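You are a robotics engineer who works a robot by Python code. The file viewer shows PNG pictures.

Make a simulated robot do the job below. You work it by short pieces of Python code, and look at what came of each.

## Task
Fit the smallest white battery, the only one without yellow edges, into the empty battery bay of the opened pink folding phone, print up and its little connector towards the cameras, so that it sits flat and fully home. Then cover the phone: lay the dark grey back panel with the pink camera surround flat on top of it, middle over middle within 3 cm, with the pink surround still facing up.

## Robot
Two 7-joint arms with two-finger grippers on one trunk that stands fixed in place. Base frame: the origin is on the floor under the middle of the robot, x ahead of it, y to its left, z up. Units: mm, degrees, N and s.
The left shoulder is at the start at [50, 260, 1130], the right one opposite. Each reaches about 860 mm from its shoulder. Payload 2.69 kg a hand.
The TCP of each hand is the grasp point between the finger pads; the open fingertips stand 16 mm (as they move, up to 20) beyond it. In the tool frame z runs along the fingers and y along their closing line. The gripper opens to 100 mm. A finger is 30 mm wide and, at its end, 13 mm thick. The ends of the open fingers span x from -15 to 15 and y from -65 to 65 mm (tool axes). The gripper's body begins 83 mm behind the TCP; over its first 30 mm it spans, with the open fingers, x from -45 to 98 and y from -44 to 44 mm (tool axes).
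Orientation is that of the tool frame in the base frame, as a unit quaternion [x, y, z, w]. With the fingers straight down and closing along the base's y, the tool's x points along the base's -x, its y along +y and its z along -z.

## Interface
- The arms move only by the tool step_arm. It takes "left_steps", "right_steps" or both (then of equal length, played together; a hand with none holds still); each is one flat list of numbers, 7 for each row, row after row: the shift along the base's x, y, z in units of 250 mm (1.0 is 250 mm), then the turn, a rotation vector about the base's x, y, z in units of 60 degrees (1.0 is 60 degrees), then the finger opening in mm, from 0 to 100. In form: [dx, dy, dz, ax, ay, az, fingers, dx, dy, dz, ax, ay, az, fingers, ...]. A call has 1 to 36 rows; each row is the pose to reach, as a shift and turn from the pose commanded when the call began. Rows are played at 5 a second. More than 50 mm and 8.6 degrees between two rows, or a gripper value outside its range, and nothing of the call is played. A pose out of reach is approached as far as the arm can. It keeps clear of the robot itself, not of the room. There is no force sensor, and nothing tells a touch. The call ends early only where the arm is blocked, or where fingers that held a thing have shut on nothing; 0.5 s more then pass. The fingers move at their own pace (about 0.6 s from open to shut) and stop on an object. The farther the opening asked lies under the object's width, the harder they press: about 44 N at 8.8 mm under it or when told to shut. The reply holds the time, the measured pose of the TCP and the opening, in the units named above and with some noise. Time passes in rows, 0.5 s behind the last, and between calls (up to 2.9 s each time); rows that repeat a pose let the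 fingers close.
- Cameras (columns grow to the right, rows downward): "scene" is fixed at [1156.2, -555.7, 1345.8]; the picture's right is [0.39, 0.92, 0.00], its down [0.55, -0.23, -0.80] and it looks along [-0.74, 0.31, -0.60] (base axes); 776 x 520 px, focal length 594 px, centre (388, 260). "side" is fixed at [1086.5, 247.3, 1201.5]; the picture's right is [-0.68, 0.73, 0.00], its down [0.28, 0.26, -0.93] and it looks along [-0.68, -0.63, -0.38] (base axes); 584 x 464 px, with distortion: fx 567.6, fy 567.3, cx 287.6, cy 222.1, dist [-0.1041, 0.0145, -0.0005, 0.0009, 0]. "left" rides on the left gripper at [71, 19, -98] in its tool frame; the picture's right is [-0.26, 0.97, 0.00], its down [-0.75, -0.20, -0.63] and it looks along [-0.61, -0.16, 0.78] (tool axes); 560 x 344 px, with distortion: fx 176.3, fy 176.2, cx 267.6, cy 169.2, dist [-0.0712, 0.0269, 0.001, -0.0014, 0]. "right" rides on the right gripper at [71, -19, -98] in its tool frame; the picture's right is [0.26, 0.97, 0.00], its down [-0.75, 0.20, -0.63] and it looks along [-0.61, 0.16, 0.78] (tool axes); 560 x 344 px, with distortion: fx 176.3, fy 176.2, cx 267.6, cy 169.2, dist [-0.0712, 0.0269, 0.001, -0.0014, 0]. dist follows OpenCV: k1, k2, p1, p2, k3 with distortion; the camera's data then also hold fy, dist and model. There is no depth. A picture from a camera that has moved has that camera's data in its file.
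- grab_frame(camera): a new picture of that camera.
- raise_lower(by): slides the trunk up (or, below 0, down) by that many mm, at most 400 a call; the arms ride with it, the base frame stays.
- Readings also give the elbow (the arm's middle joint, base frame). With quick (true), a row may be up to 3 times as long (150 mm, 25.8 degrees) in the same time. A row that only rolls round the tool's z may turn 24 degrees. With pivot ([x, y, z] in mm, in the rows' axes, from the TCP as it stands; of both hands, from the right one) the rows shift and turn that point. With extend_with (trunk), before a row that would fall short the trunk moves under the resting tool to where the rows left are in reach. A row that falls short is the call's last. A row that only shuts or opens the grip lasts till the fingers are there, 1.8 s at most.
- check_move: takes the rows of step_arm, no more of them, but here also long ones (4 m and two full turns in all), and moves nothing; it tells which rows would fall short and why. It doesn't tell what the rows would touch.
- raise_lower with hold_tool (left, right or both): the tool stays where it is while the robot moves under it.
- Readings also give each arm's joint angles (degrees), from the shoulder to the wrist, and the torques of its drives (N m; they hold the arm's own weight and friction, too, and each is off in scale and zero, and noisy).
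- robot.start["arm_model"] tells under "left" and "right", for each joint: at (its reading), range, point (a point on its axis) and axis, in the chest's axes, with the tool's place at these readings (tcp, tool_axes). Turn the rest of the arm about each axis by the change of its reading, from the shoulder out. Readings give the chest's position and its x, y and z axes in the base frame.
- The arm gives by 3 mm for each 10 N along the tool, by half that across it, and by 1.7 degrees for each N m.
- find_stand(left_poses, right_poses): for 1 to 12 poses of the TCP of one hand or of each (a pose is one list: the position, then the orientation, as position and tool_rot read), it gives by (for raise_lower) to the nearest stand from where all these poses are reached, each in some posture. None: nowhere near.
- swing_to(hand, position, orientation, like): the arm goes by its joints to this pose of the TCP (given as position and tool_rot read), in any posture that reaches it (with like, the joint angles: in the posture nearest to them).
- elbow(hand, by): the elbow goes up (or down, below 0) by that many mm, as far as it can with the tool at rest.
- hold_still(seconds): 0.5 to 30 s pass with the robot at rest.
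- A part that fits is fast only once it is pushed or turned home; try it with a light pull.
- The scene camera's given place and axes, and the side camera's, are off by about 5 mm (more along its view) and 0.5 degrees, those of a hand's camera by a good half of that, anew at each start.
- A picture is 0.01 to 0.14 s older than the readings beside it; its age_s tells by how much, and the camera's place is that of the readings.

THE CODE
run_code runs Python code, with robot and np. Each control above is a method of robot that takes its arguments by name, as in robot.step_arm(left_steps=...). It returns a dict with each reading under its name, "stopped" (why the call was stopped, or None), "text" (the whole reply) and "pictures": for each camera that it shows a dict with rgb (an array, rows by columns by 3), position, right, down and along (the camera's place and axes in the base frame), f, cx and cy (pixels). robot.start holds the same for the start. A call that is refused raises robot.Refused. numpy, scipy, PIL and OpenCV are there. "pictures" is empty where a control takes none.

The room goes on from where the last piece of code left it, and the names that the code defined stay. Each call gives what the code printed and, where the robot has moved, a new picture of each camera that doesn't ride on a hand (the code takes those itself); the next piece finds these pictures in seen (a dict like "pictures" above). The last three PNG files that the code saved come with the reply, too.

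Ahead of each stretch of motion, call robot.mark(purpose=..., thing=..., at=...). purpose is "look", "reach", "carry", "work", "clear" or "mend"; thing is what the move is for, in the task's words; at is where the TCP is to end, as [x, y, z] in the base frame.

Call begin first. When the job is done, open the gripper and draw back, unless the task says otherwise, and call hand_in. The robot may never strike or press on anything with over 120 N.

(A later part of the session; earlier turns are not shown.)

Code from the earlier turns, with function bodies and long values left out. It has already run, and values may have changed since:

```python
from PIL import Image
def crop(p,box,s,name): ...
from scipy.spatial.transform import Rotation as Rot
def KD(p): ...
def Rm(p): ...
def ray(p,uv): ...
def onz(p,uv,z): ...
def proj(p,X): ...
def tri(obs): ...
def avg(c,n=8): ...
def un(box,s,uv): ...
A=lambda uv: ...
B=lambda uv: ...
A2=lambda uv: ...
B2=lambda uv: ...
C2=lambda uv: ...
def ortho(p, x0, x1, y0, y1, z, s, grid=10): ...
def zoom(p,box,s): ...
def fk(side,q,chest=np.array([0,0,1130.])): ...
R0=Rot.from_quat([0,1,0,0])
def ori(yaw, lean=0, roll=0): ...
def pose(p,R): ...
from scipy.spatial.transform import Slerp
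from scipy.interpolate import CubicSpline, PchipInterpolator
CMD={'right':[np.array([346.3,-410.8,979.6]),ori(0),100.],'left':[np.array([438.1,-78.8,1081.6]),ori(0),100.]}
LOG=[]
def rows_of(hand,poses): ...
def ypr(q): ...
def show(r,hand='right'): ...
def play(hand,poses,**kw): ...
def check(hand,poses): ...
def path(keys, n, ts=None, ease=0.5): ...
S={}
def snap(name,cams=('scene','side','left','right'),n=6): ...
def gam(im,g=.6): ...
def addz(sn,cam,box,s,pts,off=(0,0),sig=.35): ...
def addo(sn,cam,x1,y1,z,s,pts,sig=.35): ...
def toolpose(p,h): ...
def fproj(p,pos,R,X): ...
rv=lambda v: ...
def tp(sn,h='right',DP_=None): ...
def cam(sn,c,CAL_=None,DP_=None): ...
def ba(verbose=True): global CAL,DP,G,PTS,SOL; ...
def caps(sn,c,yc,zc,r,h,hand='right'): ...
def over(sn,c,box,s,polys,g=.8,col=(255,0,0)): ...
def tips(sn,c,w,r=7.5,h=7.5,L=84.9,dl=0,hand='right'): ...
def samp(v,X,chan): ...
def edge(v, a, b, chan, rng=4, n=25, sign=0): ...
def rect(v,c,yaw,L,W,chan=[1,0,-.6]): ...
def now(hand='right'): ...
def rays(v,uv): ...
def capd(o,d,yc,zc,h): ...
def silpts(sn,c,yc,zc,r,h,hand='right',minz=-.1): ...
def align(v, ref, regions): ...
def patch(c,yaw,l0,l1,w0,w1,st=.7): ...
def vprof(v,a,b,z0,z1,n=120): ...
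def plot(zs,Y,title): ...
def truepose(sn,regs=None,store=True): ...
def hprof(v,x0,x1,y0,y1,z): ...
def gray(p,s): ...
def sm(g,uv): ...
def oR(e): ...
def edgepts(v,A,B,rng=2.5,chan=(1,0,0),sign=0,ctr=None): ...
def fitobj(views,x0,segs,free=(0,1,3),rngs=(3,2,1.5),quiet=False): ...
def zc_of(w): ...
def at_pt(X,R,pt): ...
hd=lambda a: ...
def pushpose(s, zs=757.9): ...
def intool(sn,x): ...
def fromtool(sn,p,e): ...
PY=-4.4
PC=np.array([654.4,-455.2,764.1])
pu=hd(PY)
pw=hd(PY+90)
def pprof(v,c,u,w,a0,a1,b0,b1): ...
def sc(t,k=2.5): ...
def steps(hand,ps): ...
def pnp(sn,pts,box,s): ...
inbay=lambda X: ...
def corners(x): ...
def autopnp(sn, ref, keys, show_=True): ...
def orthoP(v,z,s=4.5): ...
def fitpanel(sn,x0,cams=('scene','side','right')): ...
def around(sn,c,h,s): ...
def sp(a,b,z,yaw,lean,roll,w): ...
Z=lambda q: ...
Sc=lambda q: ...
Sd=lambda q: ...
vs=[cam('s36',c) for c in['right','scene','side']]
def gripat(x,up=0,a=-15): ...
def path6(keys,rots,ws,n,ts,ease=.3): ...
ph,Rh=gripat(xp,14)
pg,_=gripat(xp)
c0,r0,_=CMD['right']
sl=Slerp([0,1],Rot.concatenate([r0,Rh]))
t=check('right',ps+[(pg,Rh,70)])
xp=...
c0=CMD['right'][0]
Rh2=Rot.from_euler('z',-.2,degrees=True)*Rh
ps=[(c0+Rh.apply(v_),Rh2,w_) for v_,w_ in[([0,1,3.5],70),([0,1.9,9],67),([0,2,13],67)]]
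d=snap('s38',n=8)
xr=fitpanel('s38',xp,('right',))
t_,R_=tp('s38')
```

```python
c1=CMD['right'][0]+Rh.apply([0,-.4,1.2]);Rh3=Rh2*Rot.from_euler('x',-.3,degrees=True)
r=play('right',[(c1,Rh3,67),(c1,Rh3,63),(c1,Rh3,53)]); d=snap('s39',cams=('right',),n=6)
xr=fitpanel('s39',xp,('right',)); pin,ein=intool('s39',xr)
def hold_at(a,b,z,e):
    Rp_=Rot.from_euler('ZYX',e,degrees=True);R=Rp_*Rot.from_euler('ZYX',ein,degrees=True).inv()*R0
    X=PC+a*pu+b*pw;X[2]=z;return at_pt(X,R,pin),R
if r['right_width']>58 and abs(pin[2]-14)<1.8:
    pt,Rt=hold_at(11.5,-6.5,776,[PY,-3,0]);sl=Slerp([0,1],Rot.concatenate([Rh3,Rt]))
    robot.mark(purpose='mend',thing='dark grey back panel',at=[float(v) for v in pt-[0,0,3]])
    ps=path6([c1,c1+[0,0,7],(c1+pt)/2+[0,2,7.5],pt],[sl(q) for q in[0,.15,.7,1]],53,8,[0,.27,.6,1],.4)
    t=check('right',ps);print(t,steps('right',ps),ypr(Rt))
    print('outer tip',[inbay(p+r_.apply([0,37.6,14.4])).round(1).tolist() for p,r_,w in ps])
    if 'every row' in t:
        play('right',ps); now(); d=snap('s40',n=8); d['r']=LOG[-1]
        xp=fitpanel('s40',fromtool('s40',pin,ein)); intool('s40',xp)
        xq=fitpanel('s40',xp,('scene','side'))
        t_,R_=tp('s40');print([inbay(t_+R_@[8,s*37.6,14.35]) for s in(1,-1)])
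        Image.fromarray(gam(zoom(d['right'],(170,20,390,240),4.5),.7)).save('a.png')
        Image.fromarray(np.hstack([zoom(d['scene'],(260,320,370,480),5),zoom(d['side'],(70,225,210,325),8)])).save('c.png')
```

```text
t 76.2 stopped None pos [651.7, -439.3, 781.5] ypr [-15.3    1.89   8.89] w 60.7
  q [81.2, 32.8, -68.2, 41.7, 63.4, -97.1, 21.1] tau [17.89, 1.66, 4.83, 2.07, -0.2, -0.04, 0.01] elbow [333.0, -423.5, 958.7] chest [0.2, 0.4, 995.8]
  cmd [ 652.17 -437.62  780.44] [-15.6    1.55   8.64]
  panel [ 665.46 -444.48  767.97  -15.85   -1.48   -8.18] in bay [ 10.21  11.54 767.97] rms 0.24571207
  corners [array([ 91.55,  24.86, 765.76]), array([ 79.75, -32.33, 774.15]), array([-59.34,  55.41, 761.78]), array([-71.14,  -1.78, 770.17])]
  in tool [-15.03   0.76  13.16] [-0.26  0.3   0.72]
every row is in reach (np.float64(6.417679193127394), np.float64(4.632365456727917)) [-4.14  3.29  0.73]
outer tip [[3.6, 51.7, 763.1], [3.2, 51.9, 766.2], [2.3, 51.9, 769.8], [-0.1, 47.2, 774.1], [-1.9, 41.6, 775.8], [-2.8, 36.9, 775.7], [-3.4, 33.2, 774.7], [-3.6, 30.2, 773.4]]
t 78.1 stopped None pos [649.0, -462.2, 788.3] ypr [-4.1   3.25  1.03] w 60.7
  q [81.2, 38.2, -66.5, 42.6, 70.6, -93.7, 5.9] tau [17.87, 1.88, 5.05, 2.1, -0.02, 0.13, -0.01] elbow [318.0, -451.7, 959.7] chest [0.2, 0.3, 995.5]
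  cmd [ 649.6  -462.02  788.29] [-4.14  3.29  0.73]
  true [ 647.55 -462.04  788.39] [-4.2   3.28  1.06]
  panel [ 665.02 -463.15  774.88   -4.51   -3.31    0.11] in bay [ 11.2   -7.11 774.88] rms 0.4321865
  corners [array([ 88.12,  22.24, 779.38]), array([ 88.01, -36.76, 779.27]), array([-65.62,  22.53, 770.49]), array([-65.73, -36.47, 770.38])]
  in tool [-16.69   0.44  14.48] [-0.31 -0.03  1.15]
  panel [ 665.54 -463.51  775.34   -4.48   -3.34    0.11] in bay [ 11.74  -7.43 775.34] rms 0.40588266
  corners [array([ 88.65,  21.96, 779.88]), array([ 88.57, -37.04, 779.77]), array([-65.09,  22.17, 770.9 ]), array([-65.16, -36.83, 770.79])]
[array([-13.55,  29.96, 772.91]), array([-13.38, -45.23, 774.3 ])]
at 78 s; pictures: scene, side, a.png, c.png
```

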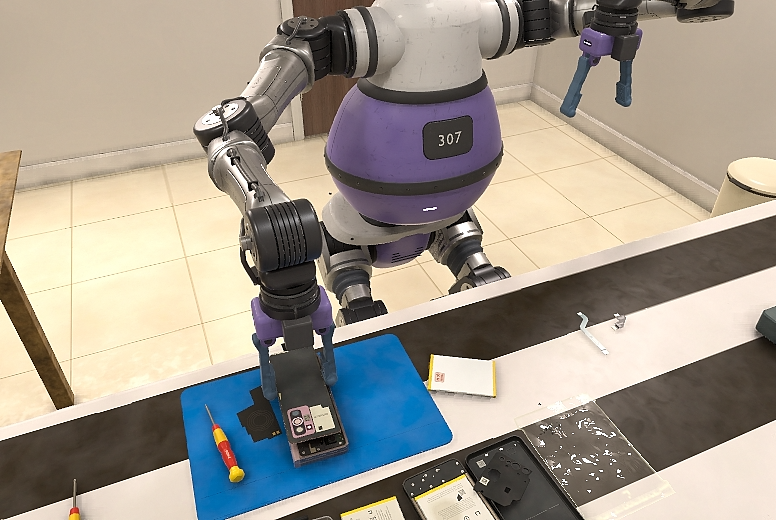

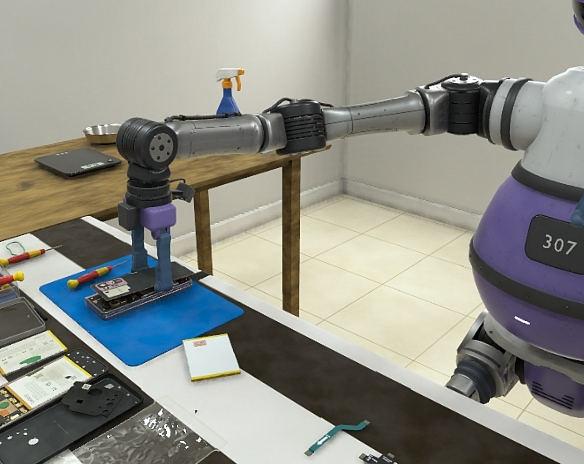

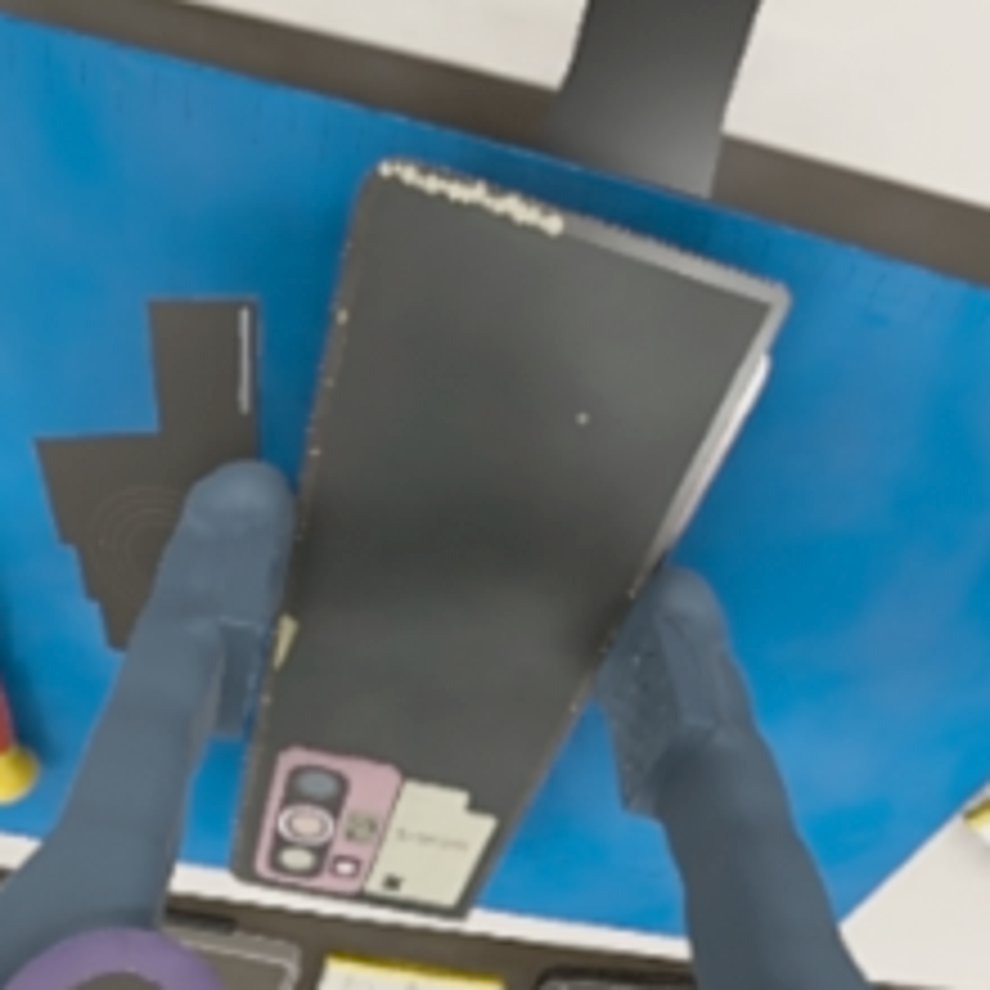

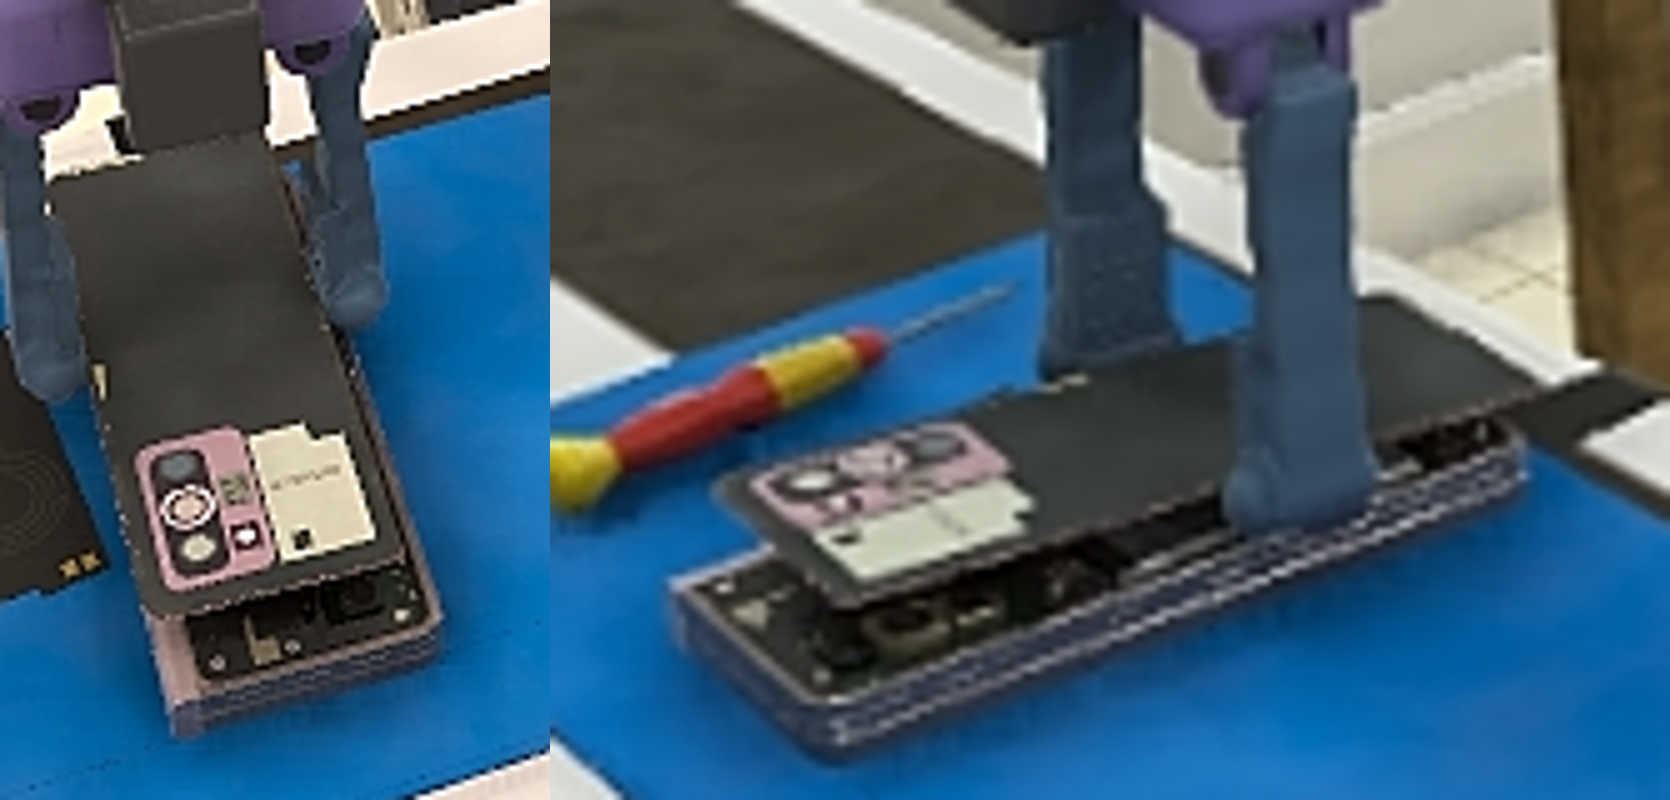

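```python
c1=CMD['right'][0]+[0,.4,-.9];R1=CMD['right'][1]*Rot.from_euler('y',-.4,degrees=True)
r=play('right',[(c1,R1,53),(c1,R1,53),(c1,R1,76)]); now(); d=snap('s41',n=8); d['r']=LOG[-1]
xp=fitpanel('s41',[665.3,-463,769,PY,-3,0]); xq=fitpanel('s41',xp,('scene','side'))
Image.fromarray(gam(zoom(d['right'],(170,20,390,240),4.5),.7)).save('a.png')
Image.fromarray(np.hstack([zoom(d['scene'],(260,320,370,480),5),zoom(d['side'],(70,225,210,325),8)])).save('c.png')
```

```text
t 79.0 stopped None pos [649.1, -461.5, 787.7] ypr [-4.1  3.7  0.9] w 75.8
  q [80.9, 38.5, -66.3, 43.3, 70.7, -93.3, 6.3] tau [17.67, 1.5, 4.86, 2.53, -0.07, 0.09, 0.0] elbow [319.4, -449.6, 958.9] chest [0.2, 0.4, 995.5]
  cmd [ 649.6  -461.62  787.39] [-4.13  3.69  0.73]
  true [ 650.39 -462.65  786.94] [-4.14  3.67  0.97]
  panel [ 666.24 -463.17  769.38   -4.15   -3.22   -0.31] in bay [ 12.42  -7.04 769.38] rms 0.36563167
  corners [array([ 89.18,  22.8 , 773.55]), array([ 89.42, -36.2 , 773.87]), array([-64.58,  22.13, 764.9 ]), array([-64.34, -36.87, 765.22])]
  panel [ 665.87 -463.24  769.     -4.15   -3.26   -0.07] in bay [ 12.06  -7.13 769.  ] rms 0.41144562
  corners [array([ 88.8 ,  22.7 , 773.34]), array([ 89.06, -36.3 , 773.41]), array([-64.95,  22.03, 764.59]), array([-64.69, -36.97, 764.67])]
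at 79 s; pictures: scene, side, a.png, c.png
```

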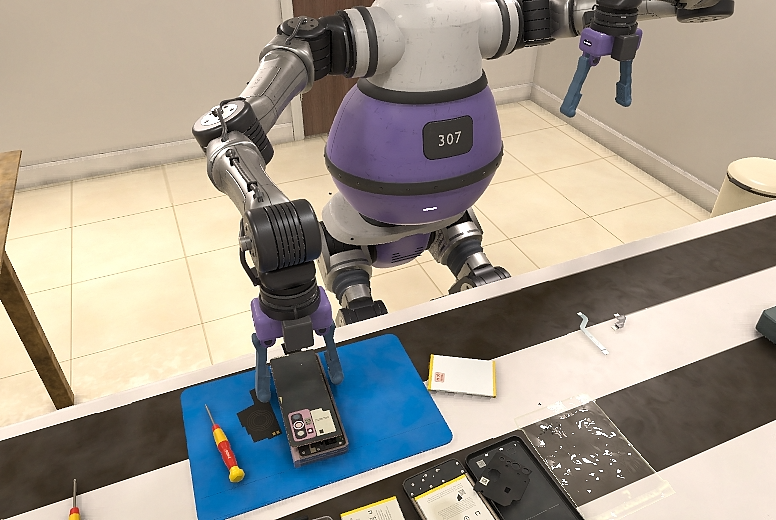

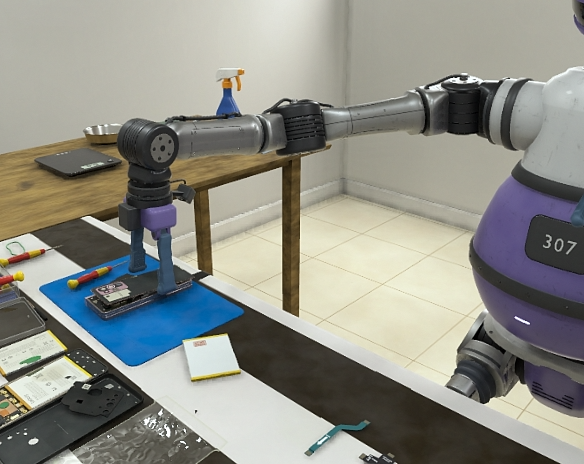

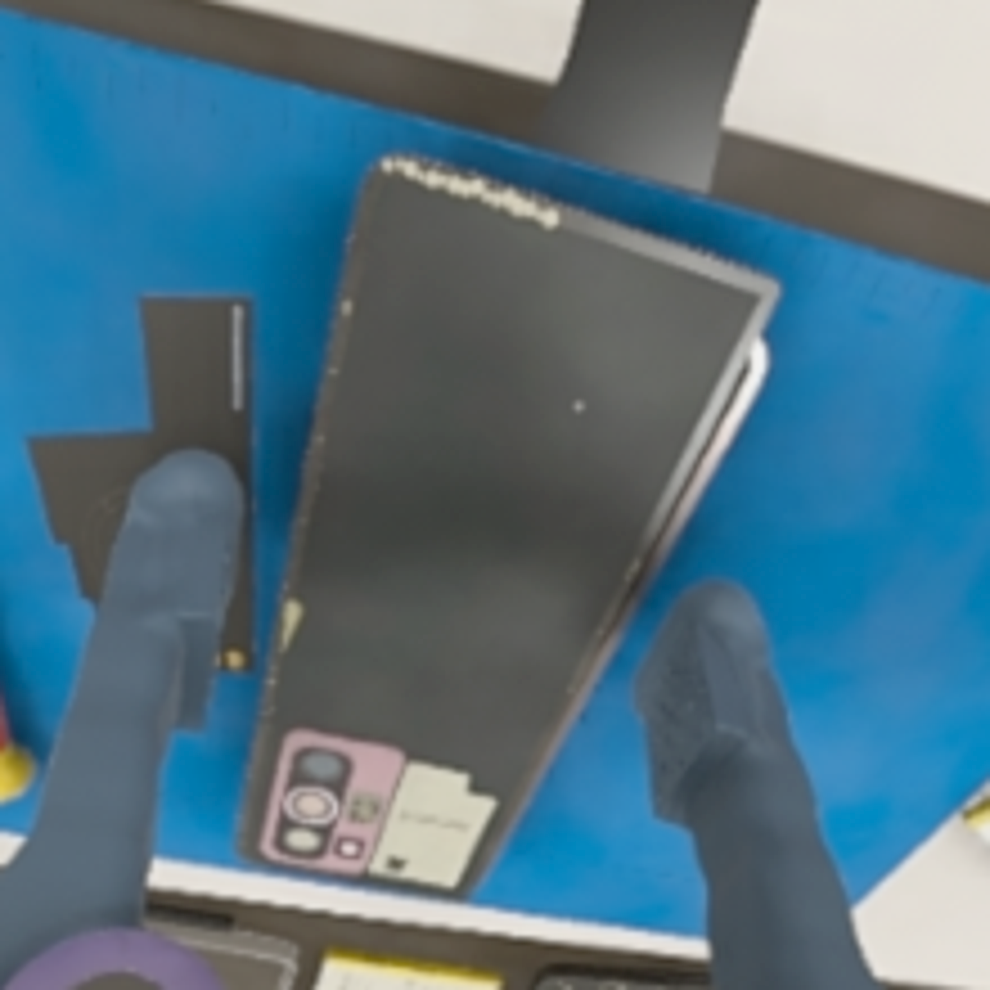

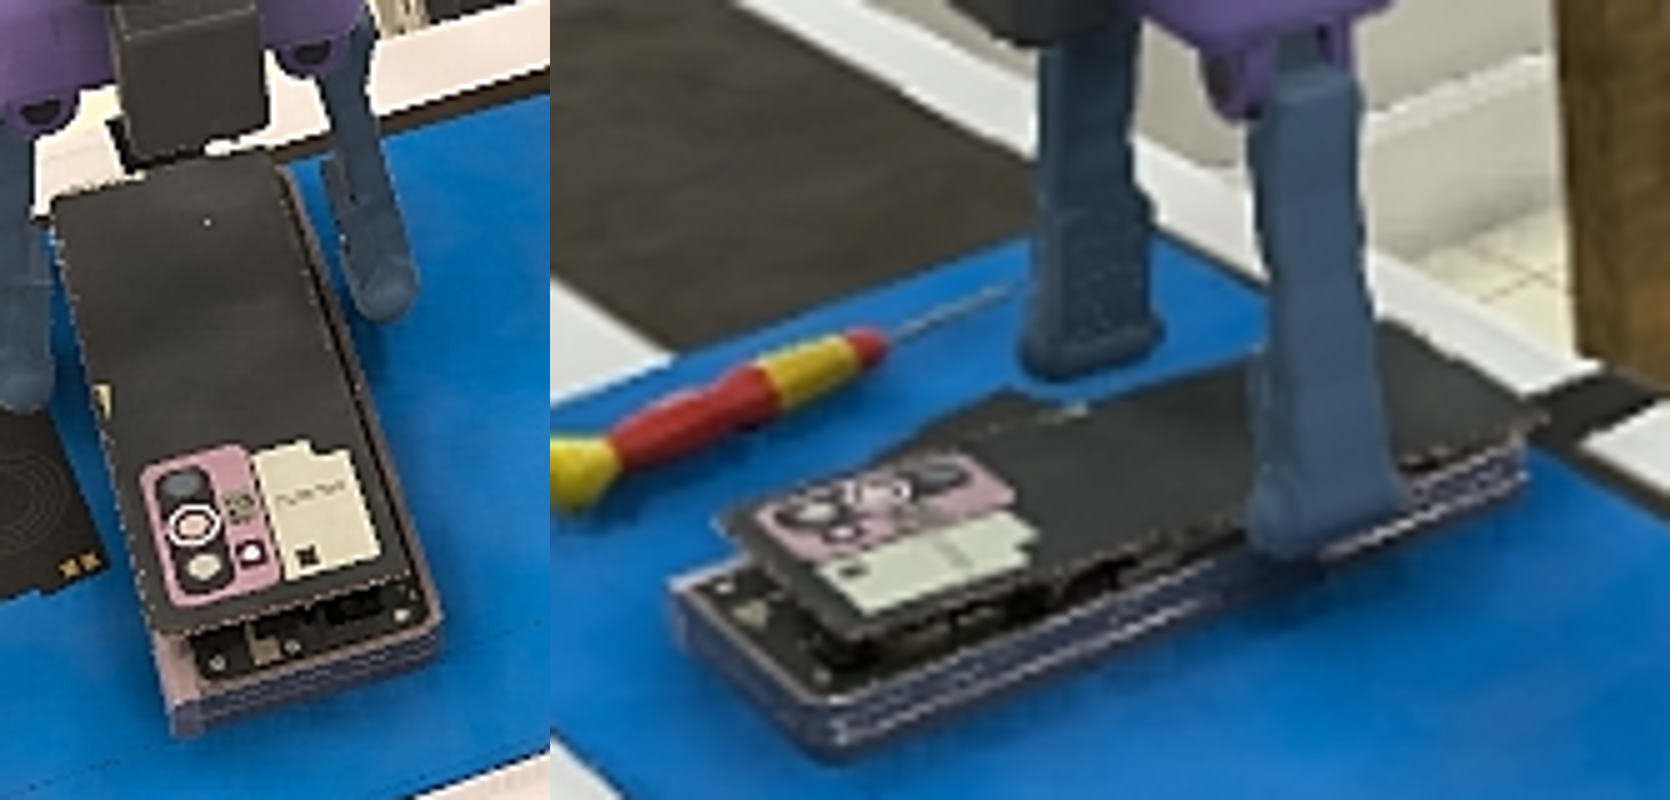

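```python
robot.mark(purpose='clear',thing='dark grey back panel',at=[530,-440,900])
c1=CMD['right'][0]
ps=path([[*c1,-4.13,3.69,.73,100],[*(c1+[-4,0,35]),-4,3,.5,100],[530,-440,900,0,0,0,100]],9,ts=[0,.3,1],ease=.5)
t=check('right',ps);print(t,steps('right',ps))
if 'every row' in t:
    play('right',ps); d=snap('s42',n=8)
    xq=fitpanel('s42',xp,('scene','side'))
    print('offset from phone middle',inbay(xq[:3])[:2]-[21.5,-4])
    Image.fromarray(np.hstack([zoom(d['scene'],(260,320,370,480),5),zoom(d['side'],(70,225,210,325),8)])).save('a.png')
    df=np.abs(d['scene']['rgb'].astype(int)-S['s1']['scene']['rgb']).max(2).clip(0,127).astype(np.uint8)*2
    Image.fromarray(zoom(df,(0,260,776,520),1.8)).save('b.png')
```

```text
every row is in reach (np.float64(32.3568475119089), np.float64(1.1550944661822522))
t 81.3 stopped None pos [530.9, -441.4, 900.4] ypr [-0.11  0.23  0.11] w 100.1
  q [88.8, 58.3, -69.0, 80.3, 85.5, -109.4, 21.2] tau [13.09, -0.28, 7.35, 0.26, 0.08, -0.05, -0.05] elbow [237.0, -529.8, 996.4] chest [1.0, 0.1, 995.9]
  cmd [ 530. -440.  900.] [-0. -0. -0.]
  panel [ 665.82 -463.19  768.99   -4.25   -3.37    0.35] in bay [ 12.    -7.09 768.99] rms 0.40874174
  corners [array([ 88.77,  22.62, 773.7 ]), array([ 88.95, -36.38, 773.34]), array([-64.96,  22.2 , 764.64]), array([-64.78, -36.79, 764.28])]
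offset from phone middle [-9.5  -3.09]
at 81 s; pictures: scene, side, a.png, b.png
```

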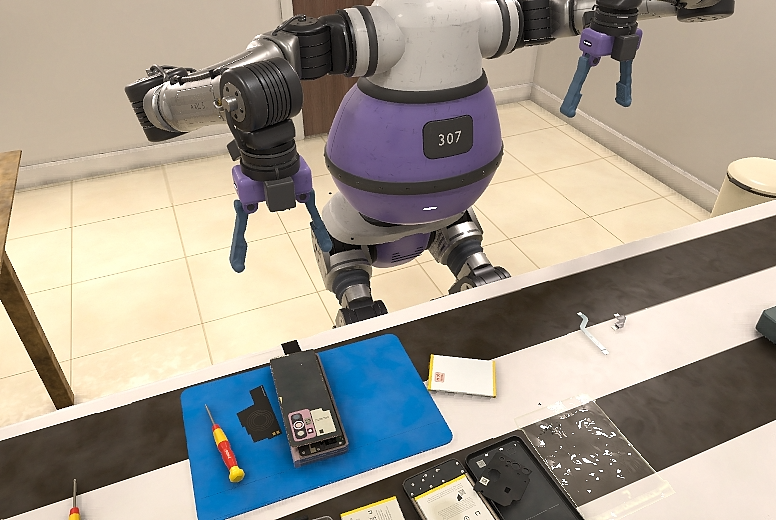

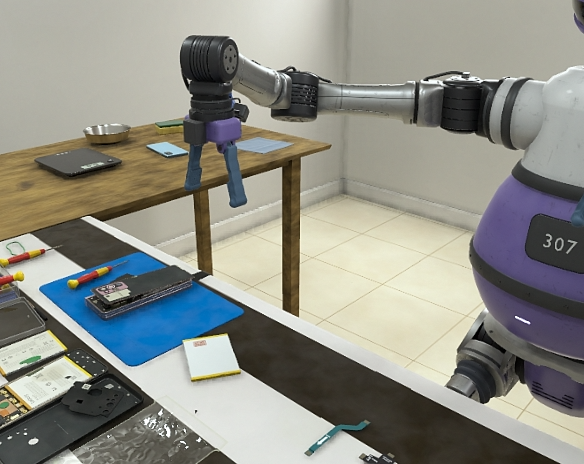

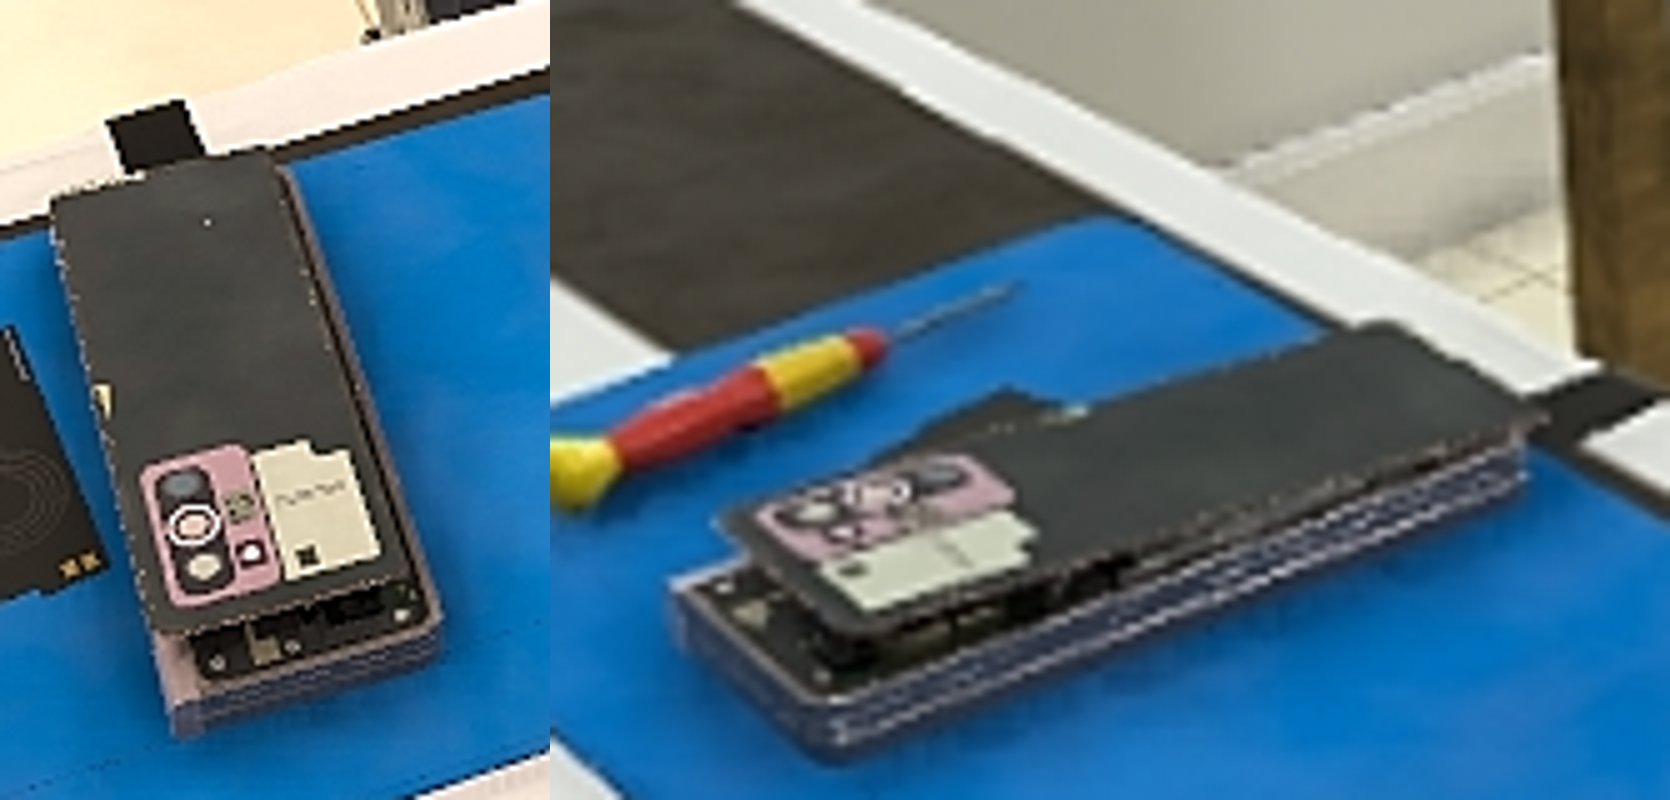

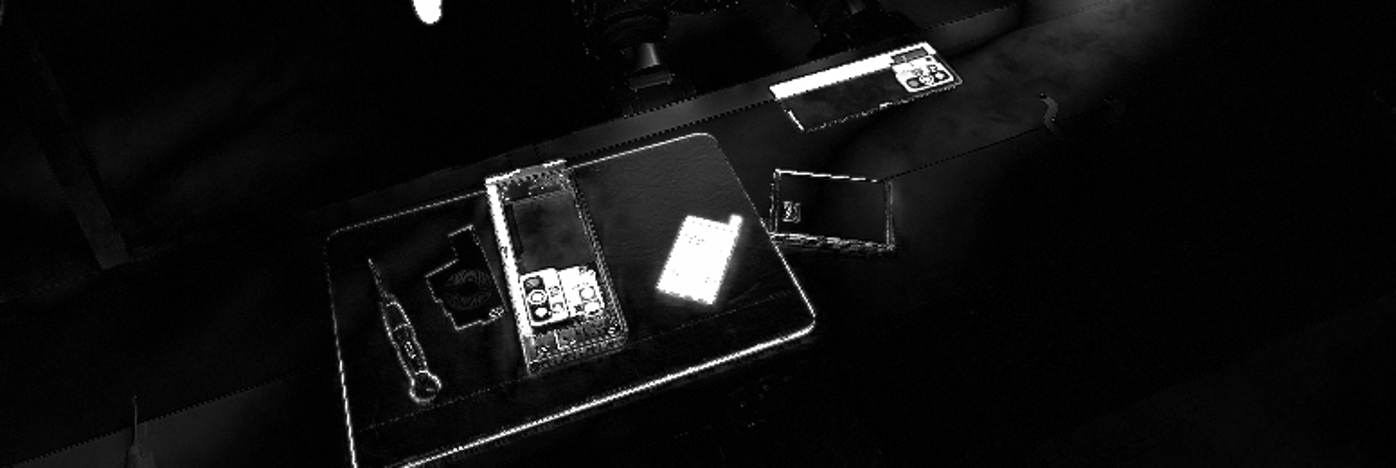

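Request:
hand_in()

```text
Handed in.
```

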